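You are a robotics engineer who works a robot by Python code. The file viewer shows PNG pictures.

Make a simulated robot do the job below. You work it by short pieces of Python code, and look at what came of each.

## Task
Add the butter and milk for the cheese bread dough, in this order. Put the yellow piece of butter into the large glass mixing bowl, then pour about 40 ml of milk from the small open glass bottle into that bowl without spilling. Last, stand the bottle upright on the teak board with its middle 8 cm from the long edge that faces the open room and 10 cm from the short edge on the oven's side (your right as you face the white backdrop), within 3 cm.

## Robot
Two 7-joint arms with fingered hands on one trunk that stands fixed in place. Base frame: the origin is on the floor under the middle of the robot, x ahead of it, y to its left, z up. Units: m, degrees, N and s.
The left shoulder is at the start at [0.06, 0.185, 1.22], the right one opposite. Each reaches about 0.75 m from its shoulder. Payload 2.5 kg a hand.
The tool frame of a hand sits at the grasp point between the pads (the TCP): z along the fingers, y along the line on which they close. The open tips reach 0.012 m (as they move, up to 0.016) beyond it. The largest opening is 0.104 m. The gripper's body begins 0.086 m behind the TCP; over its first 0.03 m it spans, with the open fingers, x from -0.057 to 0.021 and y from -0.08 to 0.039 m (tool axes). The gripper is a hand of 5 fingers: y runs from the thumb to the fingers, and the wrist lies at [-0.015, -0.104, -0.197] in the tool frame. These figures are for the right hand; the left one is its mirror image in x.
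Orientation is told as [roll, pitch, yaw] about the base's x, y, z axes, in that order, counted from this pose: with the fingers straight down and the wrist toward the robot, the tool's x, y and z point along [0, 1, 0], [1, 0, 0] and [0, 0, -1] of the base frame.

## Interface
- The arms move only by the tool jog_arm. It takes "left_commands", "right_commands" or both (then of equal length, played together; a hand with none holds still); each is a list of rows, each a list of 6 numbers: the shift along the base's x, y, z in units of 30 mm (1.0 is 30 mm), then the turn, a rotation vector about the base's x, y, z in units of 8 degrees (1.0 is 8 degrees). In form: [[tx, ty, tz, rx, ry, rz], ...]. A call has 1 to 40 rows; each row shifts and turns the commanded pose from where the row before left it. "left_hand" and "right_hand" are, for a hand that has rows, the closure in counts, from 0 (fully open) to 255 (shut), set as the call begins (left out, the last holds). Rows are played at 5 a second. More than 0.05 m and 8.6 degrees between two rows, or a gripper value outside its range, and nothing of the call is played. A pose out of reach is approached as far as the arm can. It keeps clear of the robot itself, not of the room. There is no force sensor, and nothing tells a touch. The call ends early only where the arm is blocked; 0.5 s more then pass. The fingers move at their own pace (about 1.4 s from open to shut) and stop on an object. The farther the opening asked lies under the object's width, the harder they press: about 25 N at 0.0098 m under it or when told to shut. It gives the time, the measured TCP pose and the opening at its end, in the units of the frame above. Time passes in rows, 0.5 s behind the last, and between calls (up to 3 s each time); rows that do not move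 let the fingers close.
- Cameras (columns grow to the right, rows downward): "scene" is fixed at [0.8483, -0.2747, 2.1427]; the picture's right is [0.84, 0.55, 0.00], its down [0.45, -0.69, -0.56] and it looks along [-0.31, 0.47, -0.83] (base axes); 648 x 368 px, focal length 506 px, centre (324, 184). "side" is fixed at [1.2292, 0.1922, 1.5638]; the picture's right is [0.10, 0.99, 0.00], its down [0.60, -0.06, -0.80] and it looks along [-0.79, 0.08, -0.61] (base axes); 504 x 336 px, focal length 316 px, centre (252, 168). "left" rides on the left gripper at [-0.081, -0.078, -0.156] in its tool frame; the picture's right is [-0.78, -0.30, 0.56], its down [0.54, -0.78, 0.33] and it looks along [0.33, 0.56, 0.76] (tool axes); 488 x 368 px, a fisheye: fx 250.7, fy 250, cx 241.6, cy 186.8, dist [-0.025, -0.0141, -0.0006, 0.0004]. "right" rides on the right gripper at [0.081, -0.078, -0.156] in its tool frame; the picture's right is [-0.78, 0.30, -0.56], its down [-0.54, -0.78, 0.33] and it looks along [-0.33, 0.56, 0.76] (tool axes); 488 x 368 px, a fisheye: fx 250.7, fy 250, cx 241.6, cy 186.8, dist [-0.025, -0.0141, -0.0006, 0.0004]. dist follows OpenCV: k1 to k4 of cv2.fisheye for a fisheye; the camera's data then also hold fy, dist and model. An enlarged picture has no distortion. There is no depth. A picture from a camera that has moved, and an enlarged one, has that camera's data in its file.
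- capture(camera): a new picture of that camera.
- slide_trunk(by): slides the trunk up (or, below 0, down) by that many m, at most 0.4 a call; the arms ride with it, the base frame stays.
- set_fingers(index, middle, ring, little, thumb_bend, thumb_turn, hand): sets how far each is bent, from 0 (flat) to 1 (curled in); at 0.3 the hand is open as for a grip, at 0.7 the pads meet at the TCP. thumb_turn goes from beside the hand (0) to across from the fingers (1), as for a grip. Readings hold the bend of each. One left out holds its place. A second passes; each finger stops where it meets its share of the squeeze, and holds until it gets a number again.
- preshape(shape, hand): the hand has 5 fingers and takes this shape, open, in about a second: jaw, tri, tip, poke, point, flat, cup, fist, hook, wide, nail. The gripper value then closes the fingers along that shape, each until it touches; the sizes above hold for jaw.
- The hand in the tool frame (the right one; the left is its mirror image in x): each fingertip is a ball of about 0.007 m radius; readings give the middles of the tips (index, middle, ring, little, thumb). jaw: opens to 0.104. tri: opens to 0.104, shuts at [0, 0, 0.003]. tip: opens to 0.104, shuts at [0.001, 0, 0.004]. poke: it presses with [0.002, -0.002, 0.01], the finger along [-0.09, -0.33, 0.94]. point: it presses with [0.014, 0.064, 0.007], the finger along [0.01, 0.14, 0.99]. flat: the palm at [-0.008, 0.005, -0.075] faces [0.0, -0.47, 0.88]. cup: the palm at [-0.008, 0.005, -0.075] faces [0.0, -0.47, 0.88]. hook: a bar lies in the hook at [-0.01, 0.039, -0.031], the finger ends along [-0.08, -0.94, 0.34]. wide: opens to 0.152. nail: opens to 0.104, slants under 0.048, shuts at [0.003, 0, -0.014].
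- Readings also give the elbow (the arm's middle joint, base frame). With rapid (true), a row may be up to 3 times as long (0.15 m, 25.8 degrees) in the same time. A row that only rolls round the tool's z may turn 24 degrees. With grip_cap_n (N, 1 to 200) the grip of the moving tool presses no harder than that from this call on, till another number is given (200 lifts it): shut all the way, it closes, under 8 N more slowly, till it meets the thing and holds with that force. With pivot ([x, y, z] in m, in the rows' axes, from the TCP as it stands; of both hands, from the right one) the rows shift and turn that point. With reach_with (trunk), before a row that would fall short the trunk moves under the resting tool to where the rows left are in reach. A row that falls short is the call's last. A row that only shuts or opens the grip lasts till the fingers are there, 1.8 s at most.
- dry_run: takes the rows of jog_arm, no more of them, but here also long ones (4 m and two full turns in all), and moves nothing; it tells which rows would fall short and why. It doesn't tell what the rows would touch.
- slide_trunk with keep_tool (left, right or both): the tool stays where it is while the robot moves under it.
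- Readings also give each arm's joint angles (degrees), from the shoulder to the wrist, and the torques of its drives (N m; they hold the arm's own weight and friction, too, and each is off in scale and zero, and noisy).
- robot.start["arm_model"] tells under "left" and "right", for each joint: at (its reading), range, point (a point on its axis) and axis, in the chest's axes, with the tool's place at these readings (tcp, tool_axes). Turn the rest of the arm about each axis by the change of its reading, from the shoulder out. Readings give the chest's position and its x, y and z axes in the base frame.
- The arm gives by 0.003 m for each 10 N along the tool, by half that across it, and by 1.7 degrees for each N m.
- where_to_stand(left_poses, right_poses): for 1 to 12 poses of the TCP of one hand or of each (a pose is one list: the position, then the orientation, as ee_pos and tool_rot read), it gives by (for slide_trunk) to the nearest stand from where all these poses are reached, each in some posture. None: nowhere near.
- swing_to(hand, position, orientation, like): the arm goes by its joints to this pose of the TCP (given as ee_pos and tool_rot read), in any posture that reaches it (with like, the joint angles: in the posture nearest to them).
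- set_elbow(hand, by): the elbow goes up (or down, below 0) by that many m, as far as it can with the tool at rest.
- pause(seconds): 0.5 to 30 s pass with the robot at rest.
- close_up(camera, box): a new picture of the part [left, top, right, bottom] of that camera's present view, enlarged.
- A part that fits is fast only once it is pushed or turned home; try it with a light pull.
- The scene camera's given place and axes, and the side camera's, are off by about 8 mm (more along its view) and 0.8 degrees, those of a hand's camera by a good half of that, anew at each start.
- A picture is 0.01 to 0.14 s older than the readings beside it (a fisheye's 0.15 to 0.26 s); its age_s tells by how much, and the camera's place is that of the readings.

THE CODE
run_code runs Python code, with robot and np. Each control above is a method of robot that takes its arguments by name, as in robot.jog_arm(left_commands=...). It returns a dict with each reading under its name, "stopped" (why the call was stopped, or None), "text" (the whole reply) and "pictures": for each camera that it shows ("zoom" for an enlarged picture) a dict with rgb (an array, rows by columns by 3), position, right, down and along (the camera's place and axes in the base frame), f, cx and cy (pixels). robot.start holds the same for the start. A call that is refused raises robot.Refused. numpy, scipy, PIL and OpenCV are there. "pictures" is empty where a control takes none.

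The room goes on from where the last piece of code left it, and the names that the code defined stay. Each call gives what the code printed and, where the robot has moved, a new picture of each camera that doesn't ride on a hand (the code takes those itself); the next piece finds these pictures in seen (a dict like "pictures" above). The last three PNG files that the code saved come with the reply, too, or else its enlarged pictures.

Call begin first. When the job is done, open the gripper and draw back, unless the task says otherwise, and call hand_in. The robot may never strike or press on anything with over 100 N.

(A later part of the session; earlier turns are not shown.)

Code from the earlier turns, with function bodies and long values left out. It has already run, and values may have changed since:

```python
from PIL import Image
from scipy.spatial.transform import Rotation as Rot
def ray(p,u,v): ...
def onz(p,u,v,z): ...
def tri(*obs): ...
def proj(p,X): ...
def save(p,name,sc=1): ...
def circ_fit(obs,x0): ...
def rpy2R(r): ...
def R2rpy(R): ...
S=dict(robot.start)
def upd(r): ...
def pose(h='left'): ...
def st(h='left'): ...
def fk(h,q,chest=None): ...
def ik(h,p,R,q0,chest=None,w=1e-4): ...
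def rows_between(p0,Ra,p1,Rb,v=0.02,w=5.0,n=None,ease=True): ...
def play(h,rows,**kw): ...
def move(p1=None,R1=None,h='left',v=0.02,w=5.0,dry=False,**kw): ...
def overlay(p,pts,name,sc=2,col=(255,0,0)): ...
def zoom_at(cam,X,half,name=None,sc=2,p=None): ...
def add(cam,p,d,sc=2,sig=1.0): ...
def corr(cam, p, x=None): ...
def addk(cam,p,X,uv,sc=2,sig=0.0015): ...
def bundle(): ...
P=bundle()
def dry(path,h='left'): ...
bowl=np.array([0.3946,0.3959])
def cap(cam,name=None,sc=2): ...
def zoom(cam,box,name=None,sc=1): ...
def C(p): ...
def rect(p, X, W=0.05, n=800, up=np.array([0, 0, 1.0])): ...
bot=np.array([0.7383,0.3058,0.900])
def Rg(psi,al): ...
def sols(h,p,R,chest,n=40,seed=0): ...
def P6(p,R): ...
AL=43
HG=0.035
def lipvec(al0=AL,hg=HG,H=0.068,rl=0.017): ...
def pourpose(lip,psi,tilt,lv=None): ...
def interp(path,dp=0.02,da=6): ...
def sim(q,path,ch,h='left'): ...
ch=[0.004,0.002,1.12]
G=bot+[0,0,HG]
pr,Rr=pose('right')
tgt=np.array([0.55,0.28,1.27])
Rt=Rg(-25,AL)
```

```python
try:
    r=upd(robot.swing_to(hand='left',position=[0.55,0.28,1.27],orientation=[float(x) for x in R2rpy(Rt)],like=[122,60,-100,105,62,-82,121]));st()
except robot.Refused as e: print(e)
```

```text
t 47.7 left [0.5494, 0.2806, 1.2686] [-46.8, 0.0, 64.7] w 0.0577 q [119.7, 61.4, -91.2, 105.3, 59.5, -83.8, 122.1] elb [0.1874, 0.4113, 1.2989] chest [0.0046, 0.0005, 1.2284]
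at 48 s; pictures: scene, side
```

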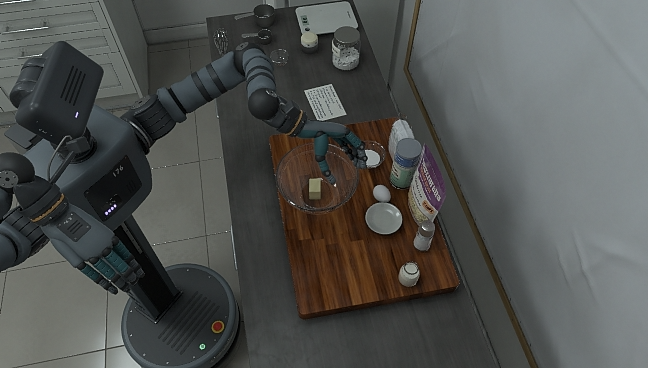

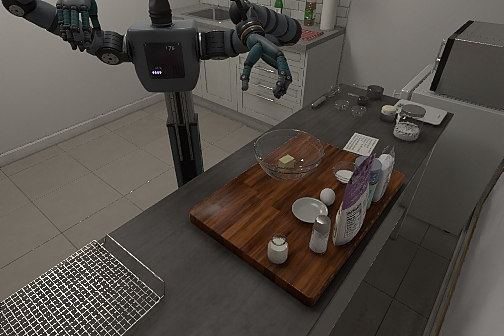

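```python
r=upd(robot.slide_trunk(by=-0.11));st()
PS=-14
Rgr=Rg(PS,AL)
pre=G-0.07*Rgr[:,2]
psi=-60
lip=np.r_[bowl+0.025*np.array([np.cos(np.radians(psi)),np.sin(np.radians(psi))]),1.0]
place=np.array([0.542,0.194,0.9+HG])
path=[(pre+[-0.02,0,0.04],Rgr),(pre,Rgr),(G,Rgr),(G+[0,0,.02],Rgr),([0.70,0.29,0.99],Rgr),([0.58,0.27,1.08],Rg(-30,AL)),pourpose(lip+[0,0,0.1],psi,0),pourpose(lip+[0,0,.02],psi,40),pourpose(lip,psi,60),pourpose(lip,psi,85),pourpose(lip+[0,0,.02],psi,40),pourpose(lip+[0,0,0.1],psi,0),([0.54,0.2,1.08],Rg(-30,AL)),(place,Rg(-30,AL))]
r=dry(path)
```

```text
t 49.6 left [0.5498, 0.2783, 1.16] [-46.8, 0.0, 64.6] w 0.0577 q [120.9, 61.3, -92.5, 105.2, 59.9, -83.4, 122.3] elb [0.1866, 0.414, 1.1942] chest [0.0043, 0.001, 1.1209]
every row is in reach
left fingertips at the last pose, as now bent (base frame): [[0.567, 0.224, 0.937], [0.557, 0.23, 0.924], [0.545, 0.237, 0.915], [0.529, 0.248, 0.912], [0.525, 0.162, 0.933]]
at 50 s; pictures: scene, side
```

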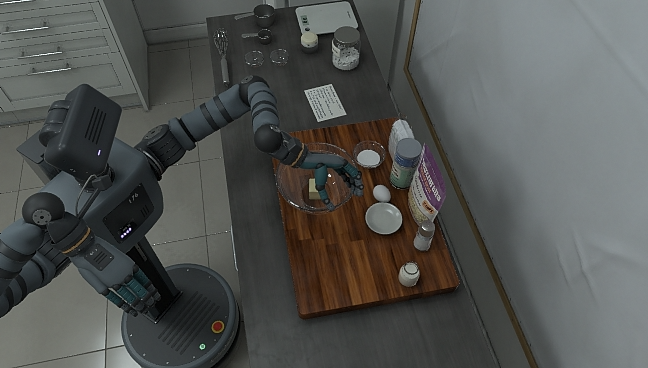

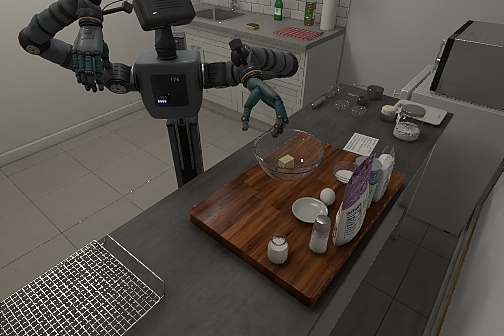

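```python
r=move([0.64,0.295,1.06],Rgr,v=0.018,left_hand=72)
print(S['left_fingertips'])
L7=cap('left','l.png')
Z7=zoom_at('left',bot+[0,0,.034],42,'z.png',p=L7)
print(proj(C(Z7),P['m'])*2)
```

```text
t 52.9 left [0.6408, 0.2978, 1.0608] [-47.0, -0.1, 76.3] w 0.0728 q [105.7, 48.3, -99.5, 87.1, 45.3, -75.1, 137.4] elb [0.2483, 0.3783, 1.1702] chest [0.0034, 0.0012, 1.1201]
[[-0.0055, 0.0435, 0.004], [0.0108, 0.0445, 0.003], [0.0266, 0.0457, -0.0003], [0.0428, 0.0456, -0.0141], [-0.0001, -0.0448, 0.0033]]
[[552.1208 339.5865]]
at 53 s; pictures: scene, side, l.png, z.png
```

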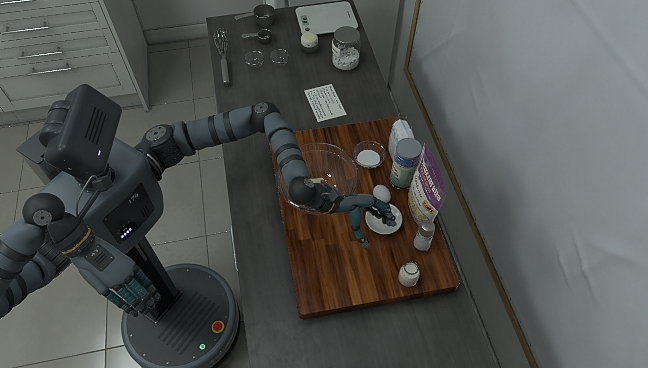

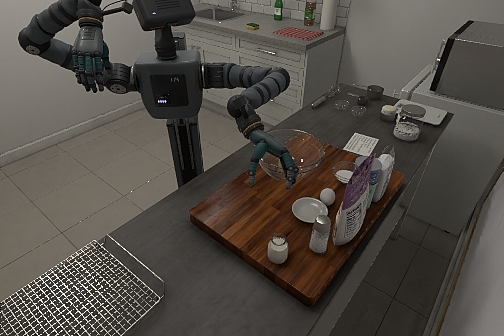

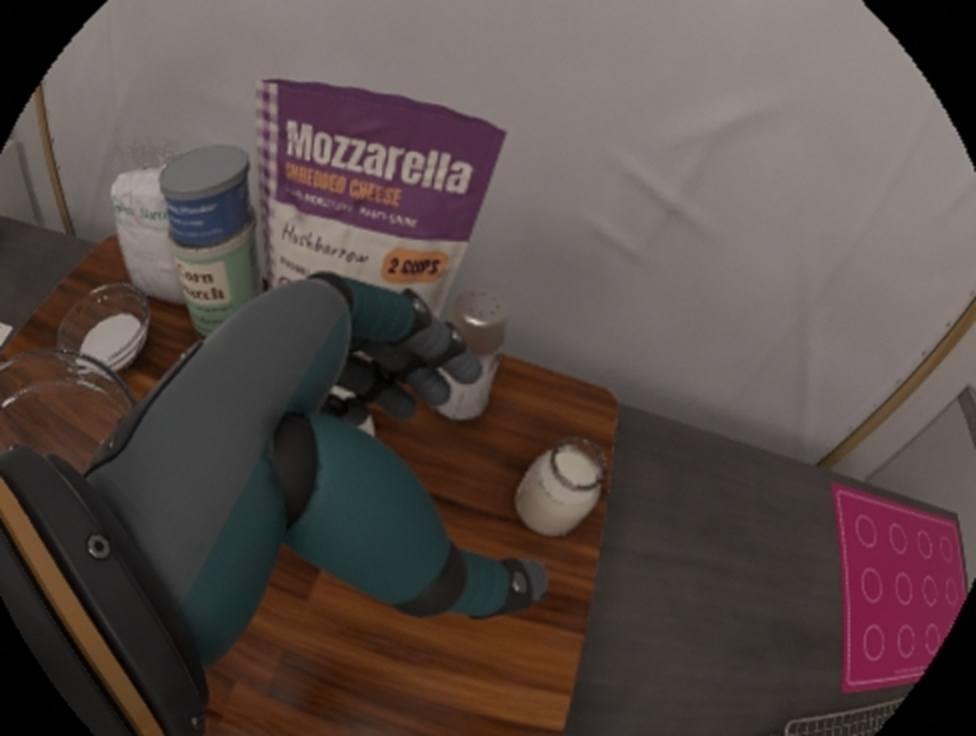

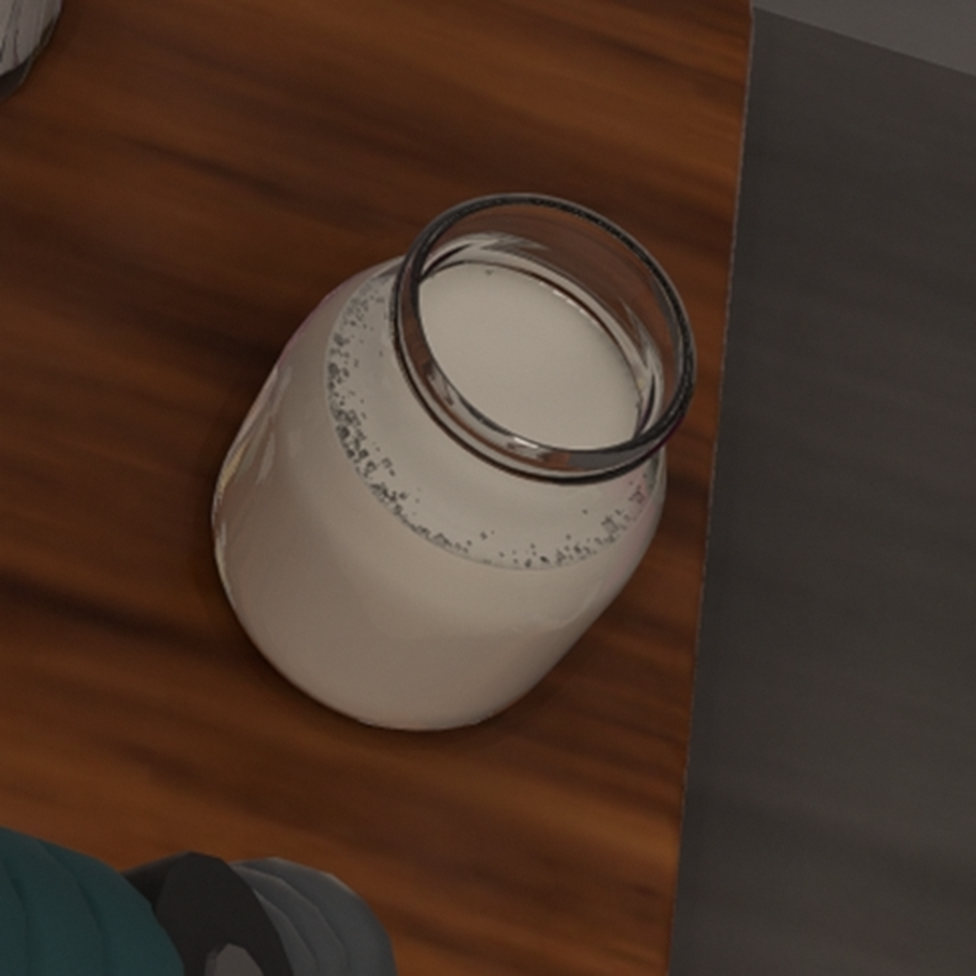

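```python
fw=np.array([np.cos(np.radians(PS)),np.sin(np.radians(PS)),0])
G=bot+[0,0,HG]+0.003*fw
r=move(G-0.06*Rgr[:,2]-0.005*fw,Rgr,v=0.012)
L8=cap('left','l.png')
Z8=zoom_at('left',bot+[0,0,.034],55,'z.png',p=L8)
print(proj(C(Z8),P['m'])*2)
ZS=zoom('side',[200,120,350,280],'zs.png',2)
r=move(G,Rgr,dry=True)
```

```text
t 55.5 left [0.6934, 0.3169, 0.9765] [-47.0, -0.1, 76.3] w 0.0728 q [94.1, 40.4, -101.8, 67.3, 40.4, -59.4, 139.0] elb [0.2801, 0.3422, 1.1323] chest [0.0038, 0.0012, 1.1198]
[[554.3327 317.3921]]
every row is in reach
left fingertips at the last pose, as now bent (base frame): [[0.759, 0.345, 0.935], [0.747, 0.348, 0.923], [0.734, 0.352, 0.914], [0.714, 0.358, 0.912], [0.732, 0.26, 0.932]]
at 56 s; pictures: scene, side, l.png, z.png, zs.png
```

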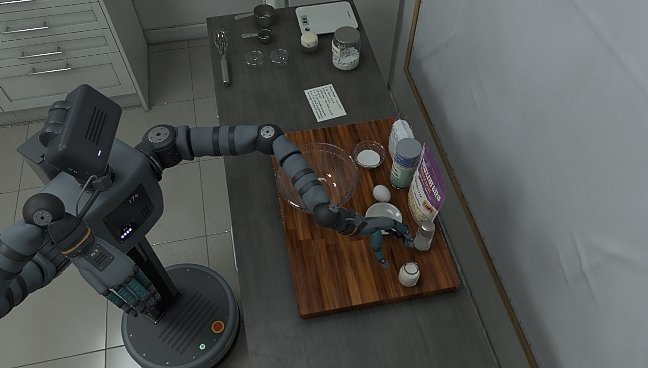

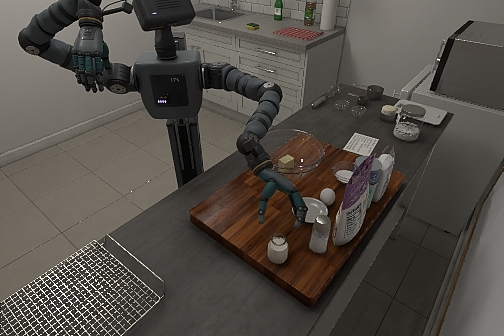

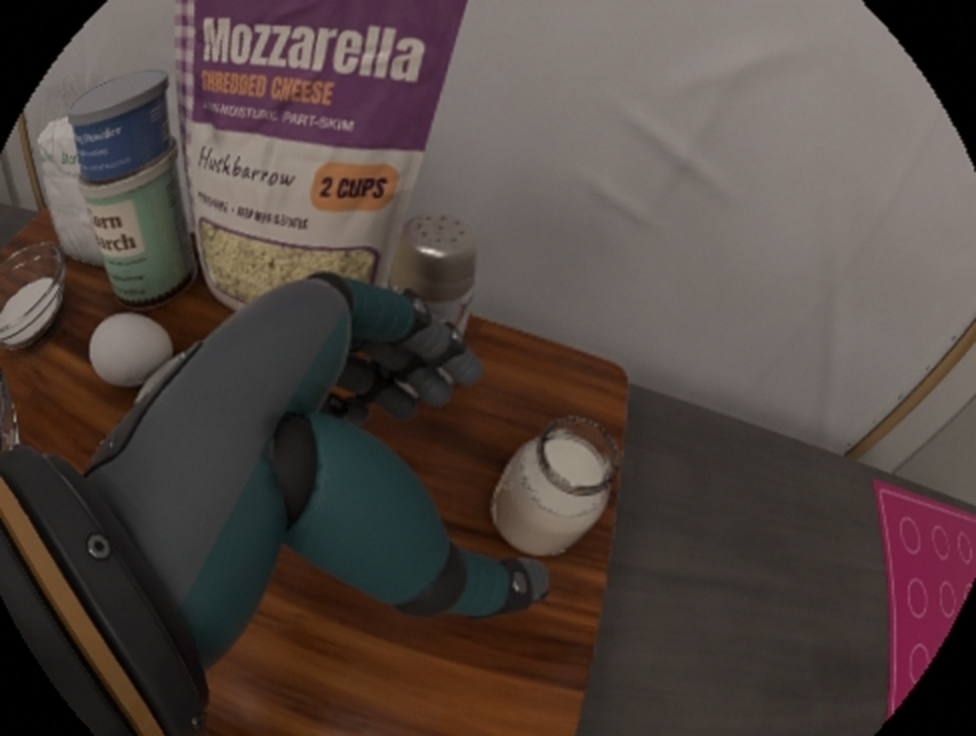

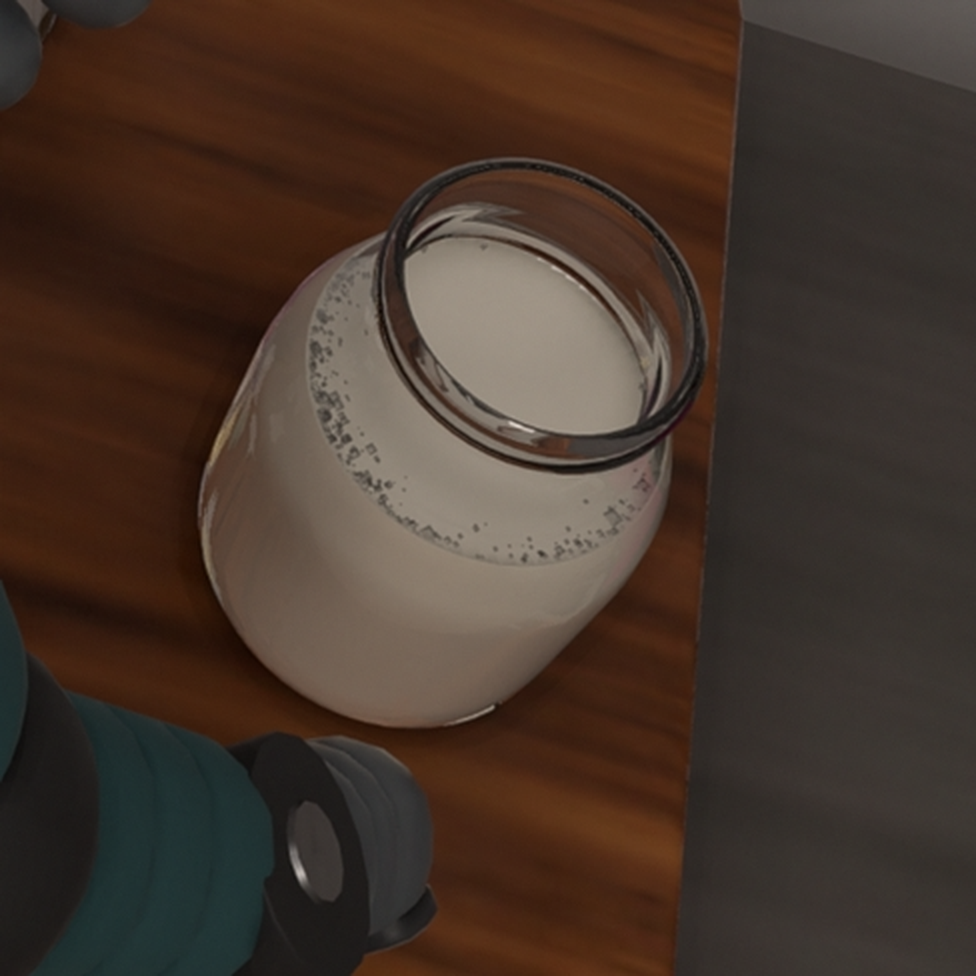

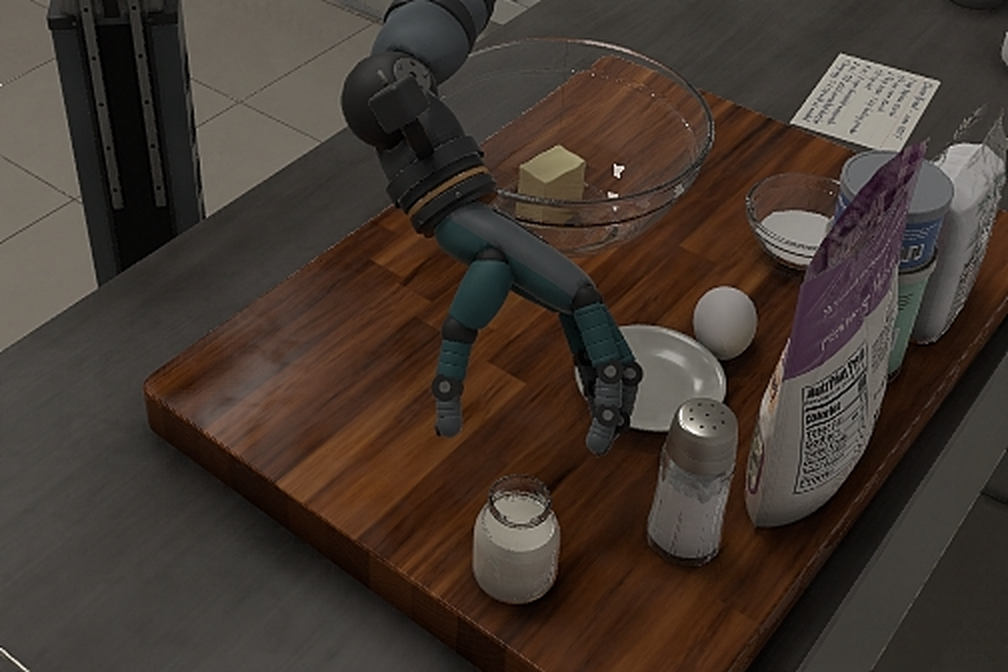

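```python
m8=onz(C(Z8),543/2,310/2,0.967);print(m8)
bot2=np.r_[(m8[:2]+bot[:2])/2,0.9]
G=bot2+[0,0,HG]+0.003*fw+0.001*Rgr[:,1]
r=move(G,Rgr,v=0.008)
L9=cap('left','l.png')
ZS=zoom('side',[240,190,340,280],'zs.png',2);ZA=zoom('scene',[360,215,460,305],'za.png',2)
```

```text
[0.7378 0.307  0.967 ]
t 58.3 left [0.7408, 0.3071, 0.9344] [-47.0, 0.0, 75.8] w 0.0728 q [86.4, 25.3, -99.6, 39.1, 43.0, -47.4, 132.1] elb [0.3136, 0.285, 1.0984] chest [0.005, 0.0004, 1.1207]
at 58 s; pictures: scene, side, l.png, zs.png, za.png
```

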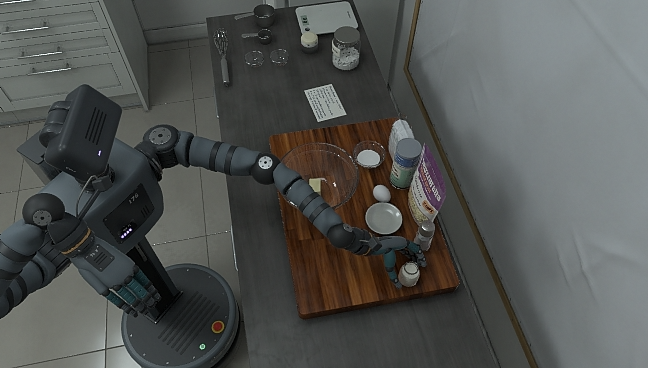

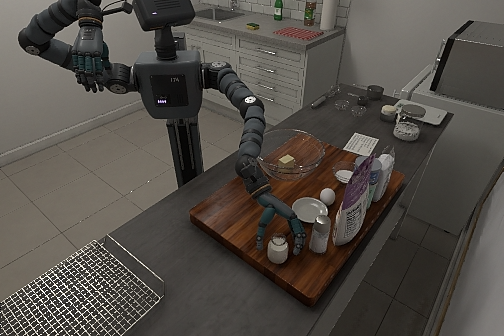

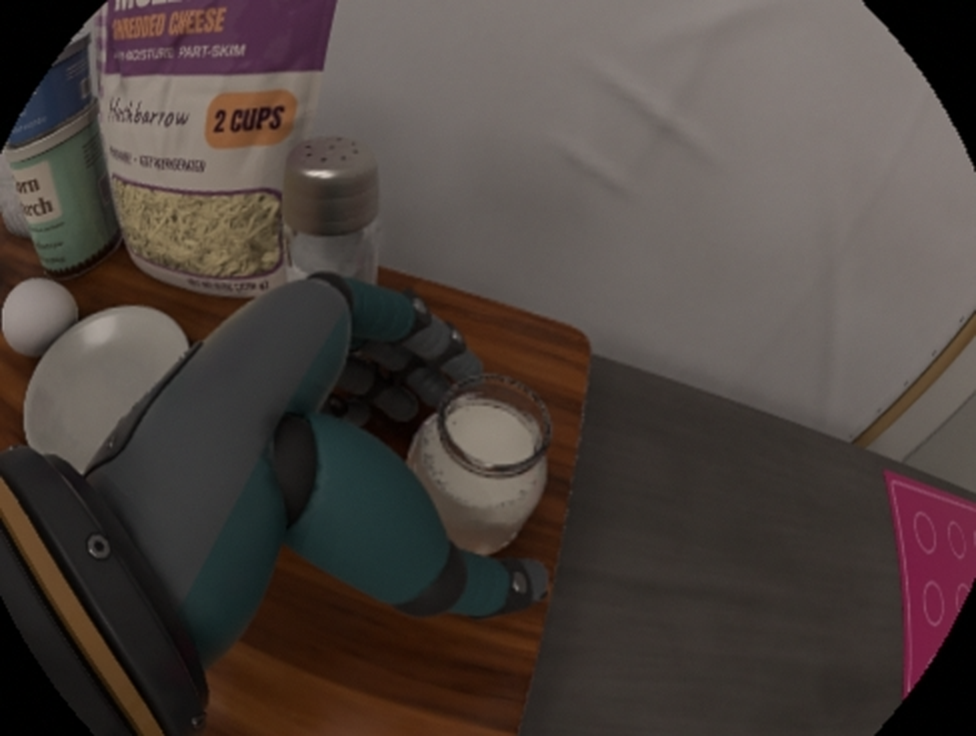

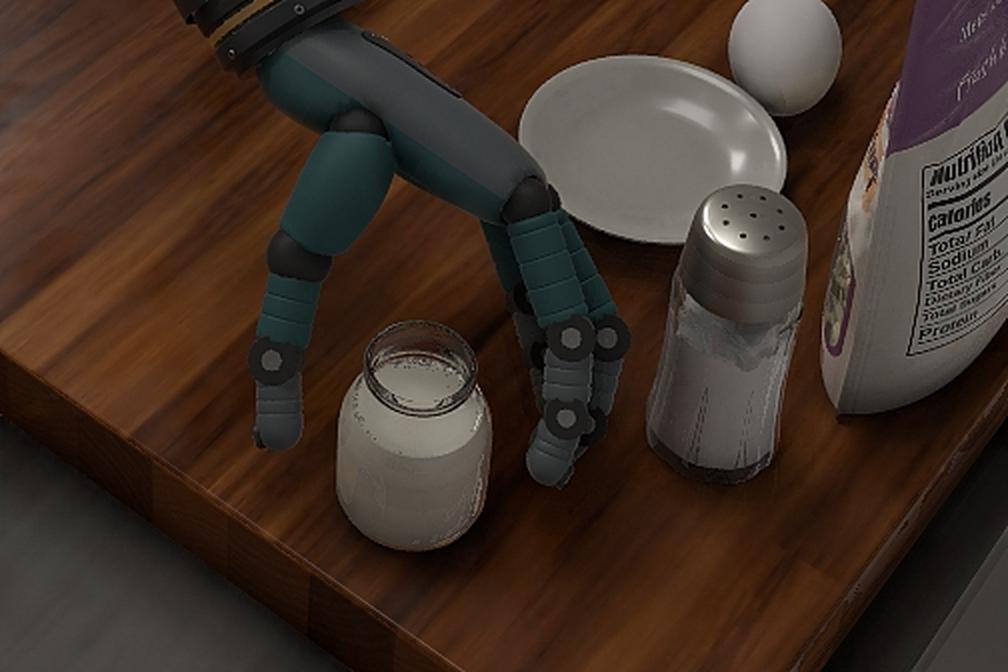

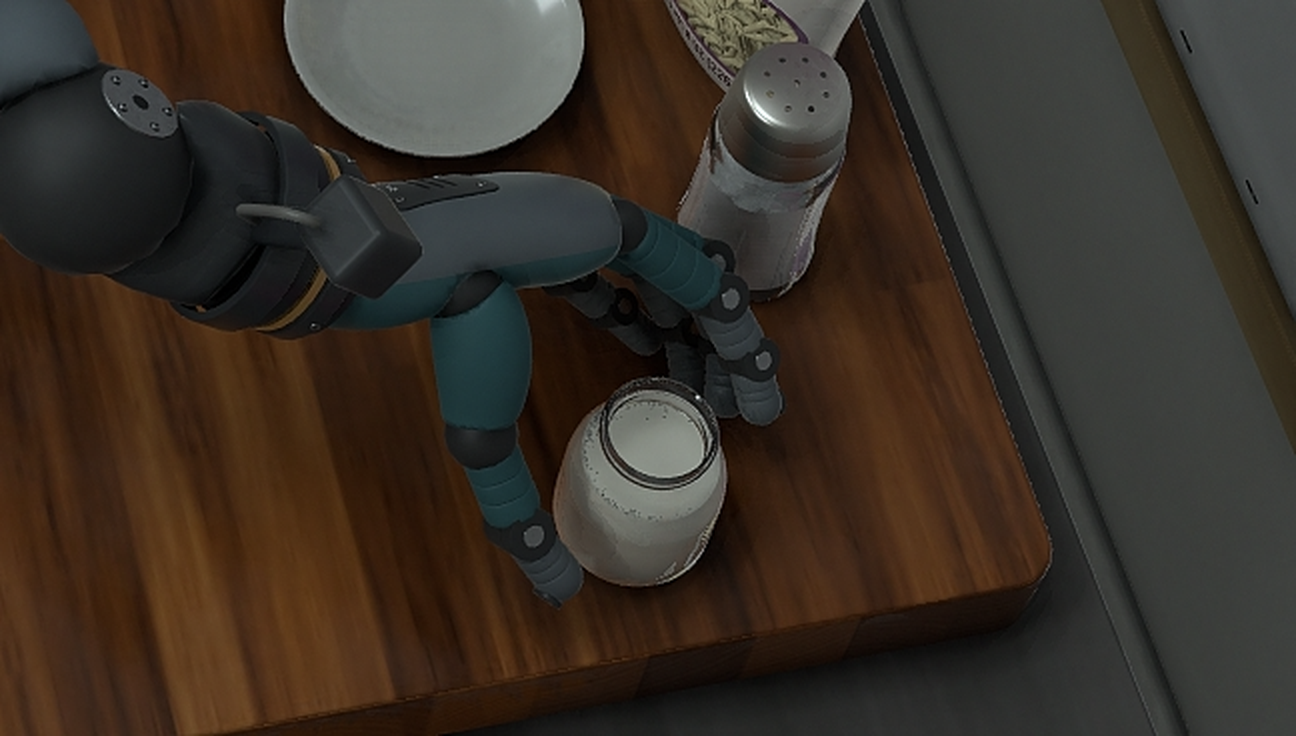

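```python
Z9=zoom_at('left',bot+[0,0,.04],60,p=L9)
r=play('left',[[0,0,0,0,0,0]]*3,left_hand=115,grip_cap_n=6);st();print(S['left_fingertips'])
r=play('left',[[0,0,0,0,0,0]]*6,left_hand=255,grip_cap_n=10);st();print(S['left_fingertips'],S['left_bend'])
L10=cap('left','l.png')
ZS=zoom('side',[240,190,340,280],'zs.png',2);ZA=zoom('scene',[360,215,460,305],'za.png',2)
```

```text
t 60.0 left [0.741, 0.3071, 0.9345] [-47.0, 0.0, 75.8] w 0.057 q [86.4, 25.2, -99.6, 38.9, 42.9, -47.4, 132.0] elb [0.3129, 0.2805, 1.1009] chest [0.005, 0.0004, 1.1207]
[[-0.0057, 0.0348, 0.0044], [0.0115, 0.0359, 0.0039], [0.0268, 0.0357, -0.0001], [0.0429, 0.0389, -0.0122], [-0.0001, -0.0373, 0.0027]]
t 61.8 left [0.7404, 0.307, 0.9343] [-47.0, -0.1, 75.8] w 0.0431 q [86.3, 25.5, -99.7, 39.4, 42.6, -47.5, 132.4] elb [0.3138, 0.2803, 1.0997] chest [0.0049, 0.0002, 1.1207]
[[-0.0055, 0.0277, 0.0035], [0.0112, 0.03, 0.0038], [0.028, 0.0256, 0.0], [0.0431, 0.0248, -0.0124], [-0.0011, -0.031, 0.0034]] [0.54, 0.53, 0.57, 0.58, 0.54, 1.0]
at 62 s; pictures: scene, side, l.png, zs.png, za.png
```

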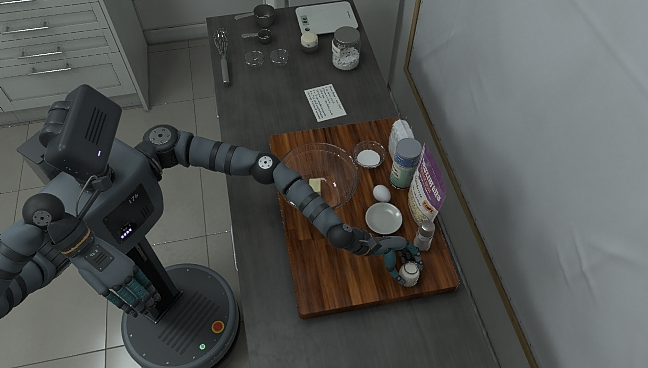

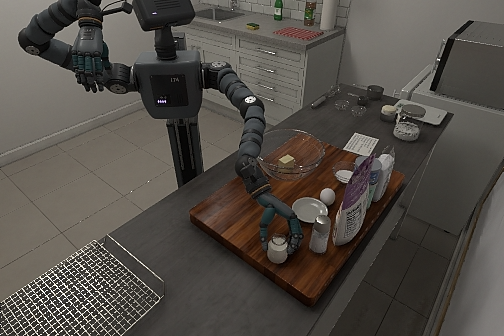

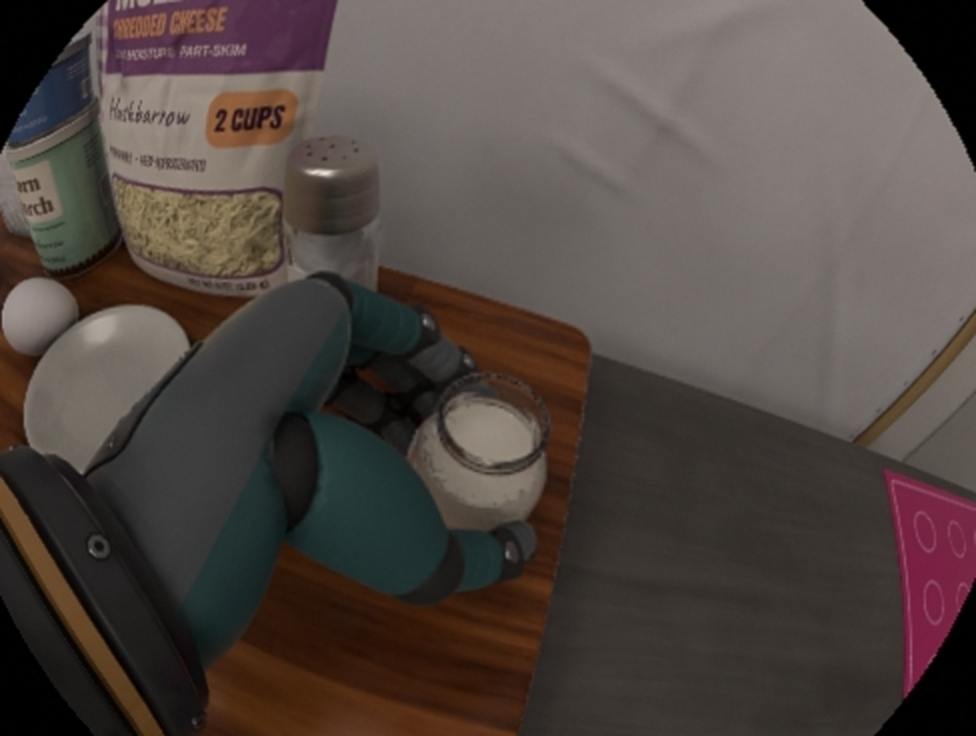

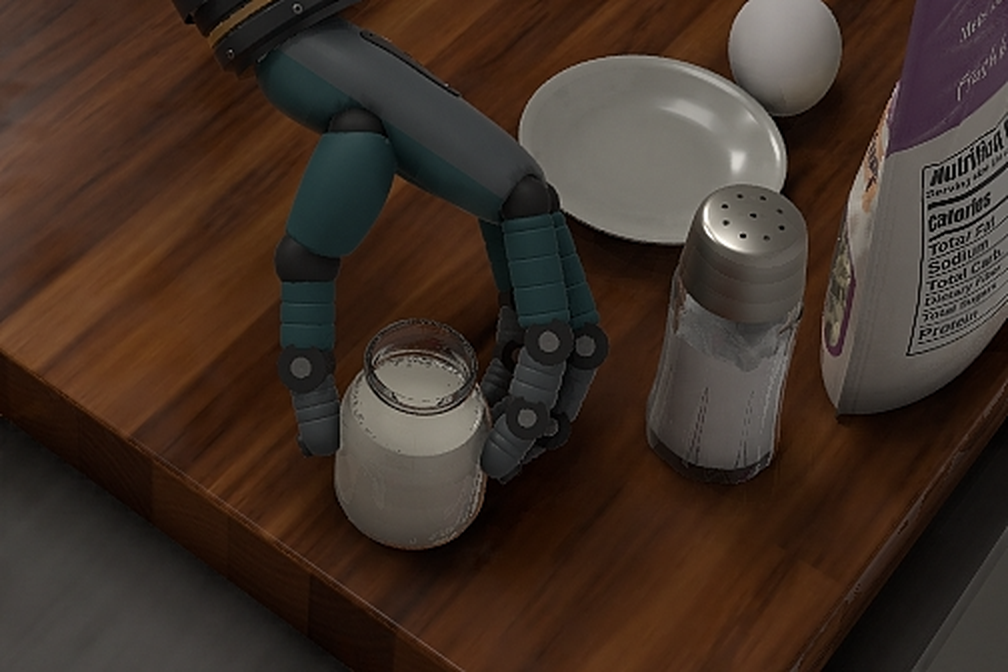

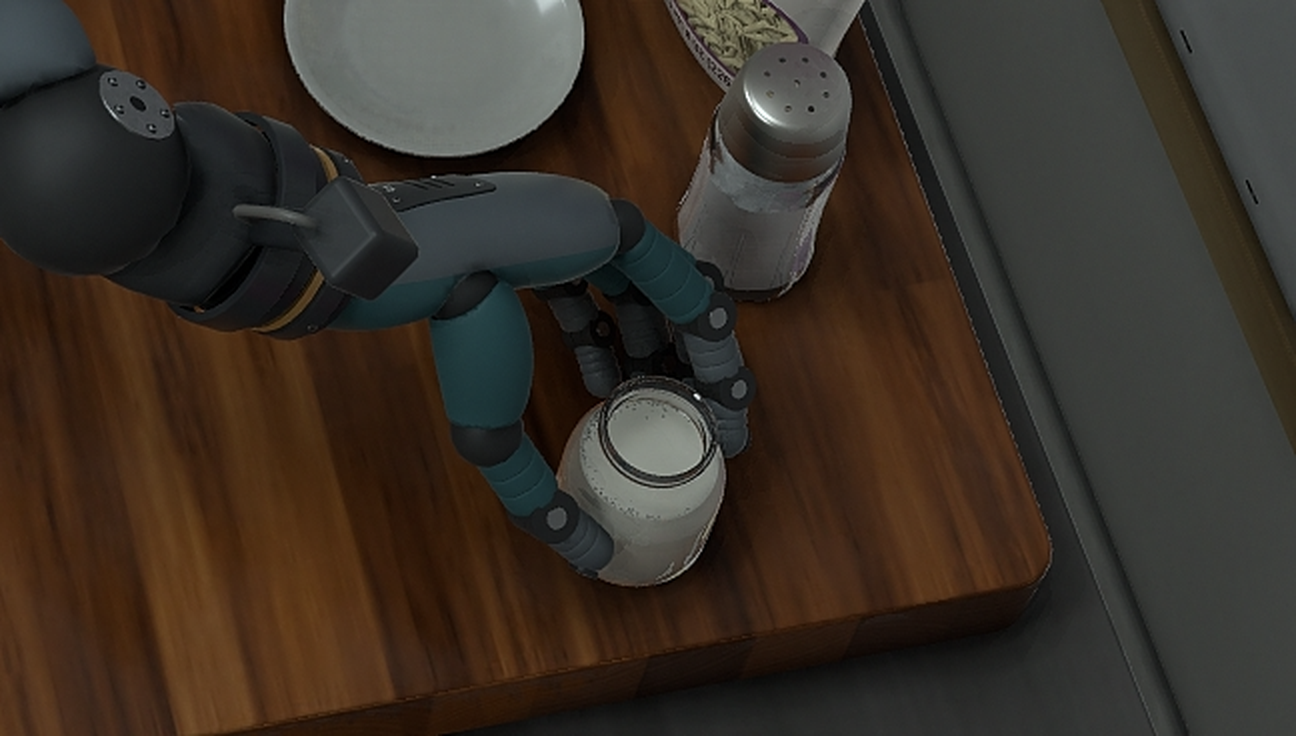

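```python
pg,Rgg=pose()
BOX=[190,170,300,280]
H0=zoom('left',BOX)
r=move(pg+[-0.003,0,0.02],v=0.005)
r=upd(robot.pause(seconds=1));print(S['left_fingertips'])
H1=zoom('left',BOX)
def side_by(ps,name,sc=1.6):
    save(np.hstack([p['rgb'] for p in ps]),name,sc)
side_by([H0,H1],'h.png')
ZS=zoom('side',[240,185,340,275],'zs.png',2)
```

```text
t 63.6 left [0.7366, 0.3066, 0.9553] [-47.0, 0.0, 75.8] w 0.0401 q [88.7, 27.7, -98.8, 43.9, 42.9, -50.7, 131.6] elb [0.3064, 0.2928, 1.109] chest [0.0052, 0.0006, 1.1207]
[[-0.0063, 0.0262, 0.0045], [0.0113, 0.029, 0.0039], [0.0274, 0.0244, 0.0], [0.0428, 0.0238, -0.0113], [0.0008, -0.0297, 0.0027]]
at 65 s; pictures: scene, side, h.png, zs.png
```

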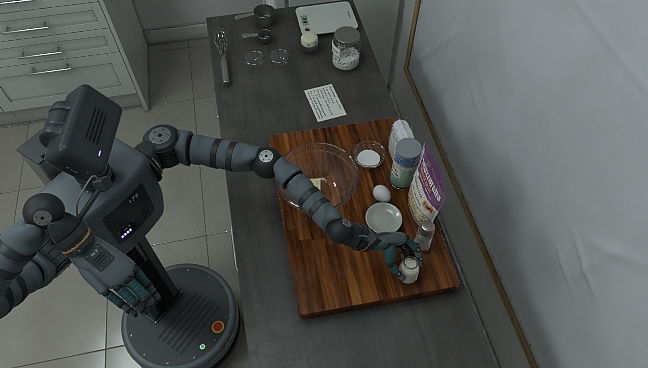

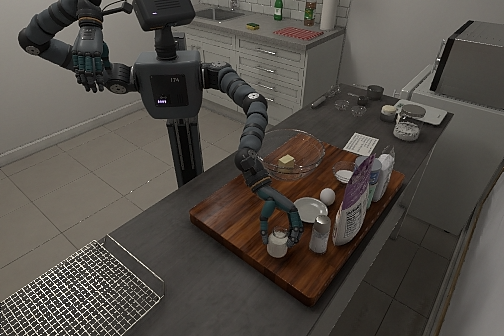

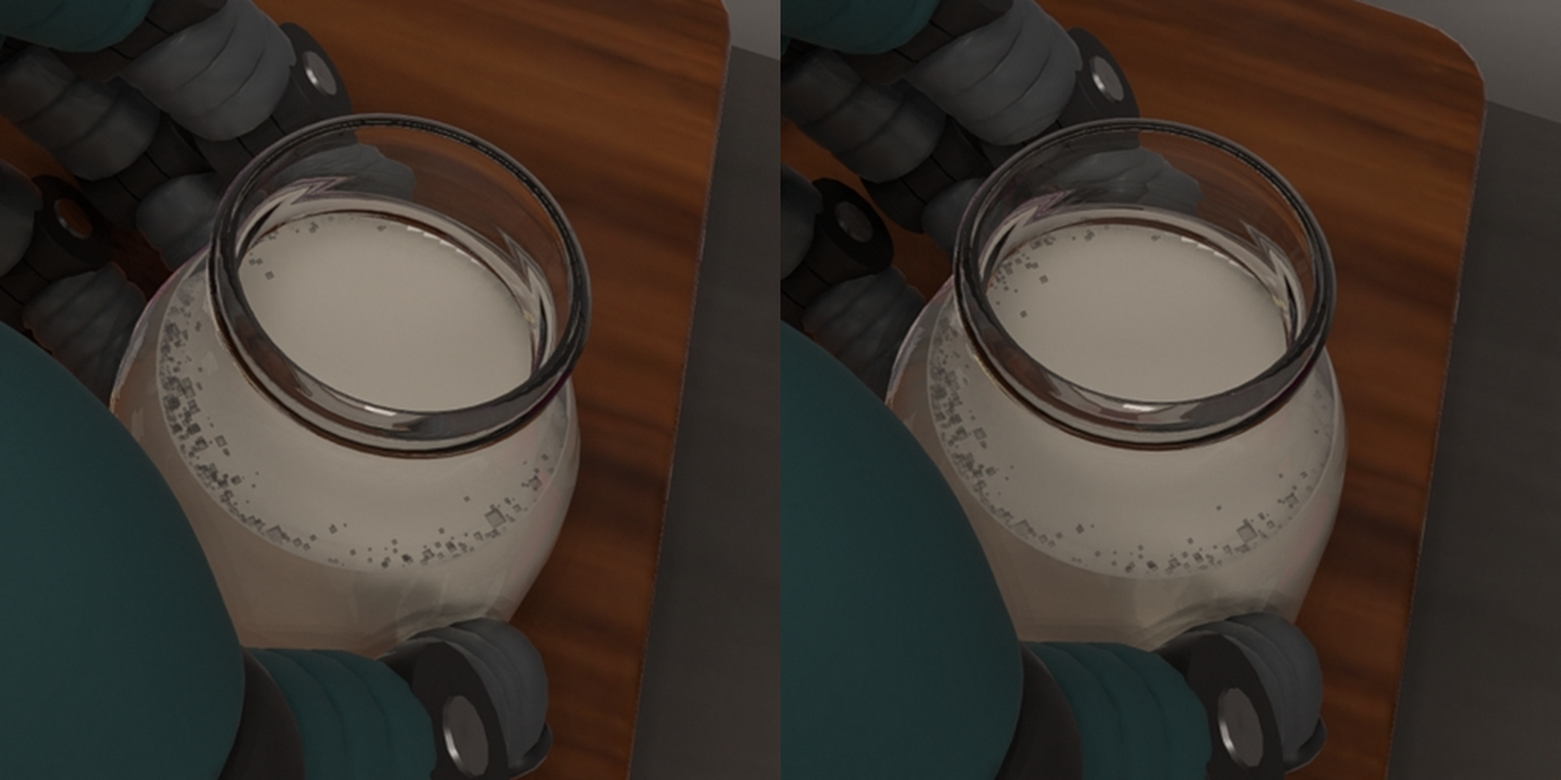

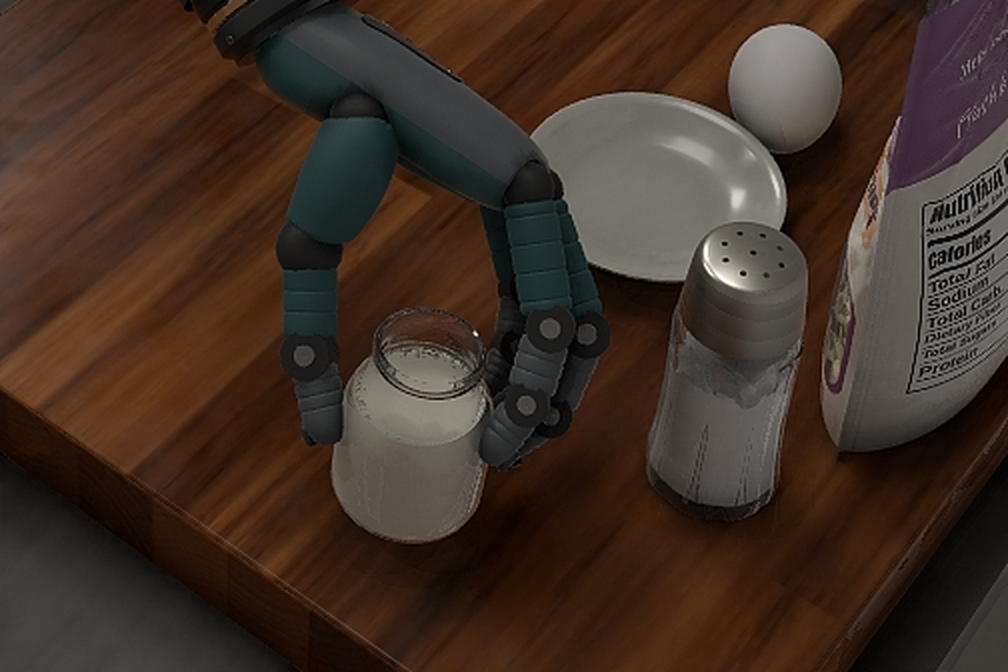

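```python
r=upd(robot.pause(seconds=3));st();print(S['left_fingertips'])
H2=zoom('left',BOX)
side_by([H1,H2],'h.png')
ZS2=zoom('side',[250,215,310,270]);ZA2=zoom('scene',[380,240,440,300])
p,R=pose()
Image.fromarray(np.hstack([rect(ZS2,p,W=0.06)['rgb'],rect(ZA2,p,W=0.06)['rgb']])).save('v.png')
```

```text
t 67.8 left [0.7366, 0.3068, 0.955] [-47.0, 0.0, 75.8] w 0.0401 q [88.7, 27.7, -98.8, 43.9, 42.9, -50.7, 131.6] elb [0.3064, 0.2928, 1.109] chest [0.0052, 0.0006, 1.1207]
[[-0.0063, 0.0262, 0.0045], [0.0113, 0.029, 0.0039], [0.0274, 0.0244, 0.0], [0.0428, 0.0238, -0.0113], [0.0008, -0.0297, 0.0027]]
at 68 s; pictures: scene, side, h.png, v.png
```

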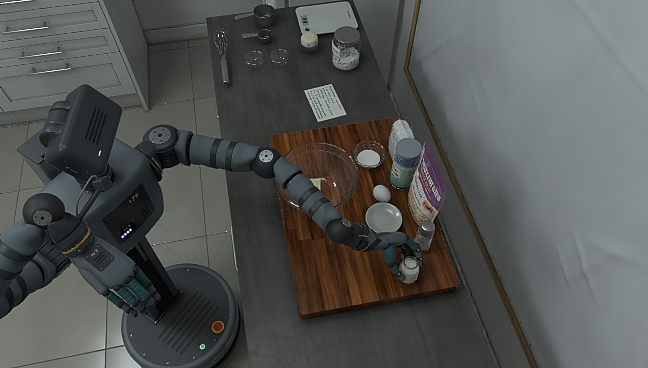

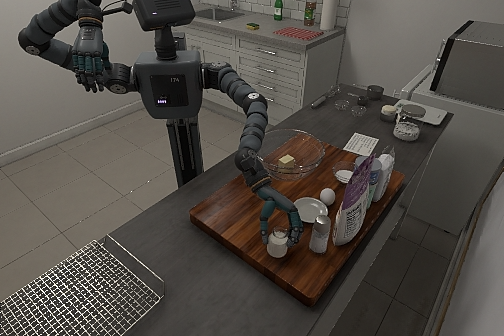

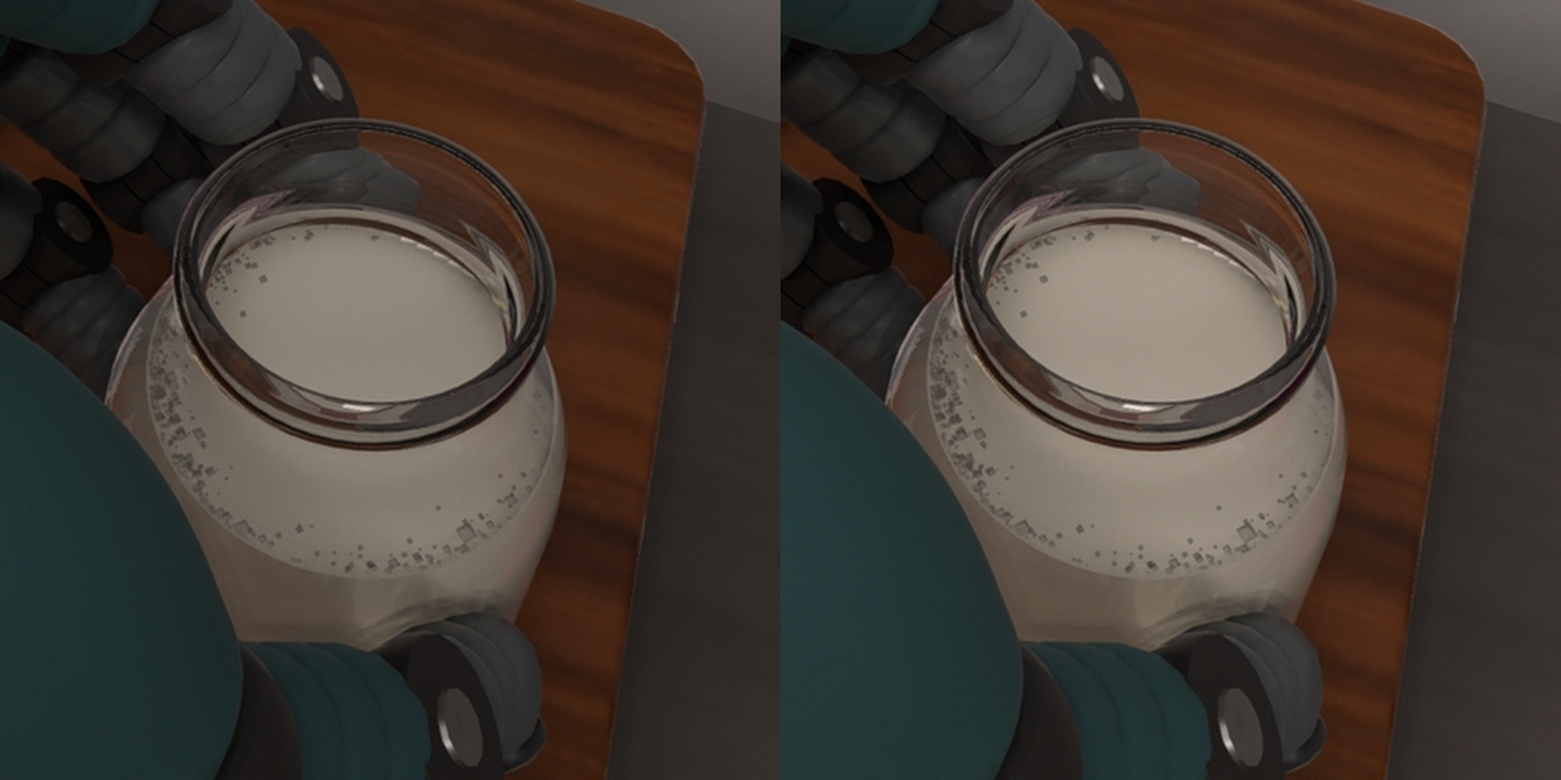

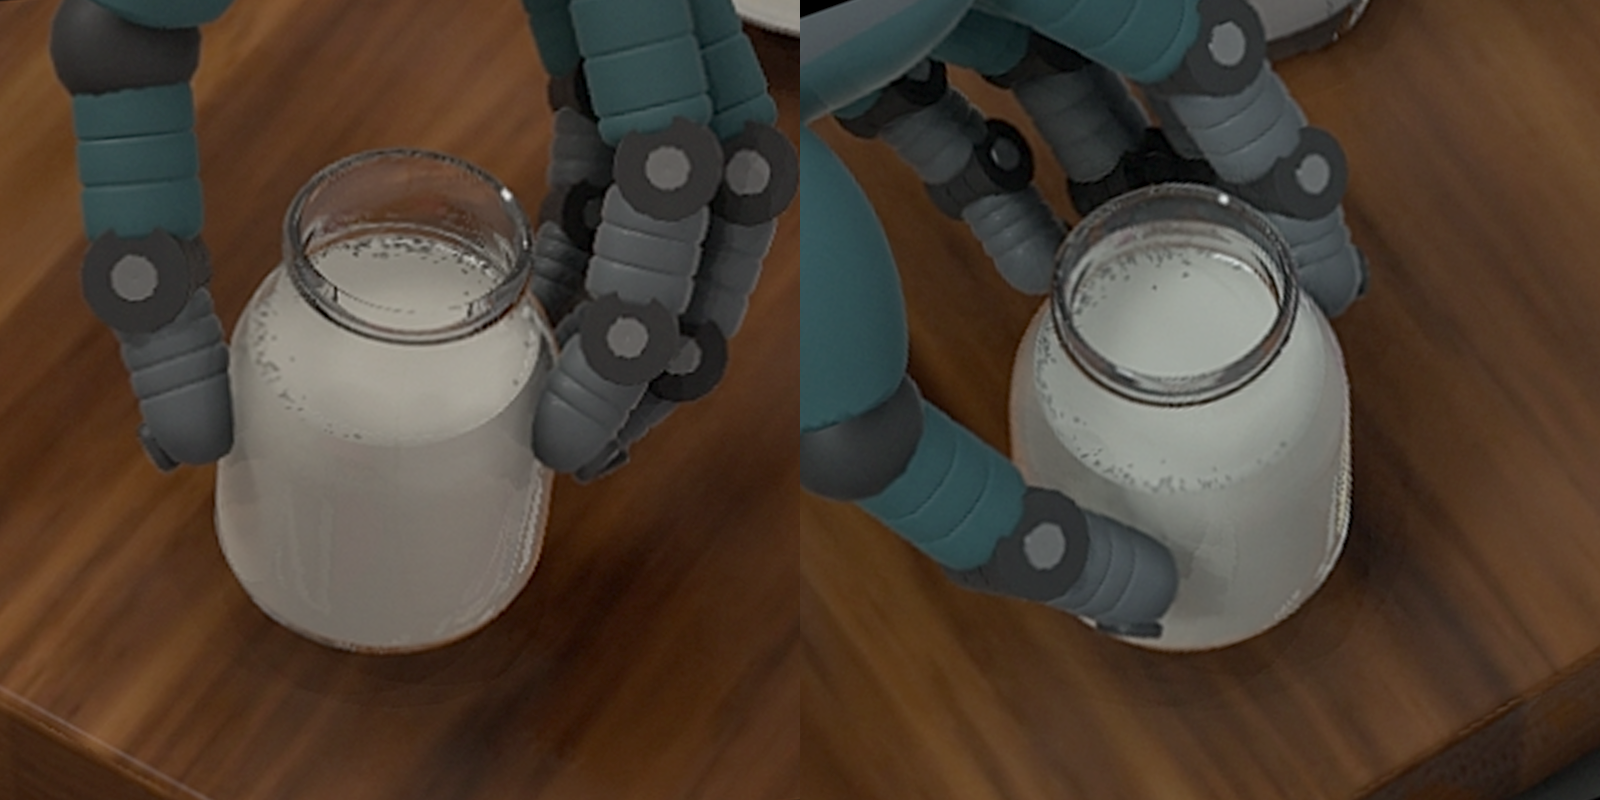

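```python
r=move(pg+[0,0,0.0012],Rgg,v=0.003)
r=play('left',[[0,0,0,0,0,0]]*4,left_hand=72);st()
AL=45;RHO=9;HG=0.0285
def Rg2(psi,al,rho=RHO,tilt=0):
    c,s=np.cos(np.radians(psi)),np.sin(np.radians(psi))
    return Rot.from_rotvec(np.radians(tilt)*np.array([-s,c,0])).as_matrix()@Rot.from_rotvec(np.radians(rho)*np.array([c,s,0])).as_matrix()@Rg(psi,al)
Rgr=Rg2(PS,AL)
print((np.array(S['left_fingertips'])@Rgr.T)[:,2]+HG)
L11=cap('left','l.png');H3=zoom('left',BOX,'h.png',2)
print(proj(C(H3),bot2+[0,0,0.067])*2)
```

```text
t 69.8 left [0.7416, 0.306, 0.9365] [-47.0, -0.1, 75.8] w 0.0401 q [86.2, 25.2, -98.4, 38.9, 42.3, -47.7, 131.4] elb [0.3119, 0.2825, 1.1002] chest [0.0048, 0.0003, 1.1208]
t 71.8 left [0.7414, 0.3069, 0.9351] [-47.0, 0.0, 75.8] w 0.0756 q [86.0, 25.2, -98.4, 38.8, 42.2, -47.7, 131.5] elb [0.3121, 0.2813, 1.0986] chest [0.005, 0.0004, 1.1207]
[0.0369 0.0251 0.0164 0.0163 0.0192]
[[506.4761 334.2817]]
at 72 s; pictures: scene, side, l.png, h.png
```

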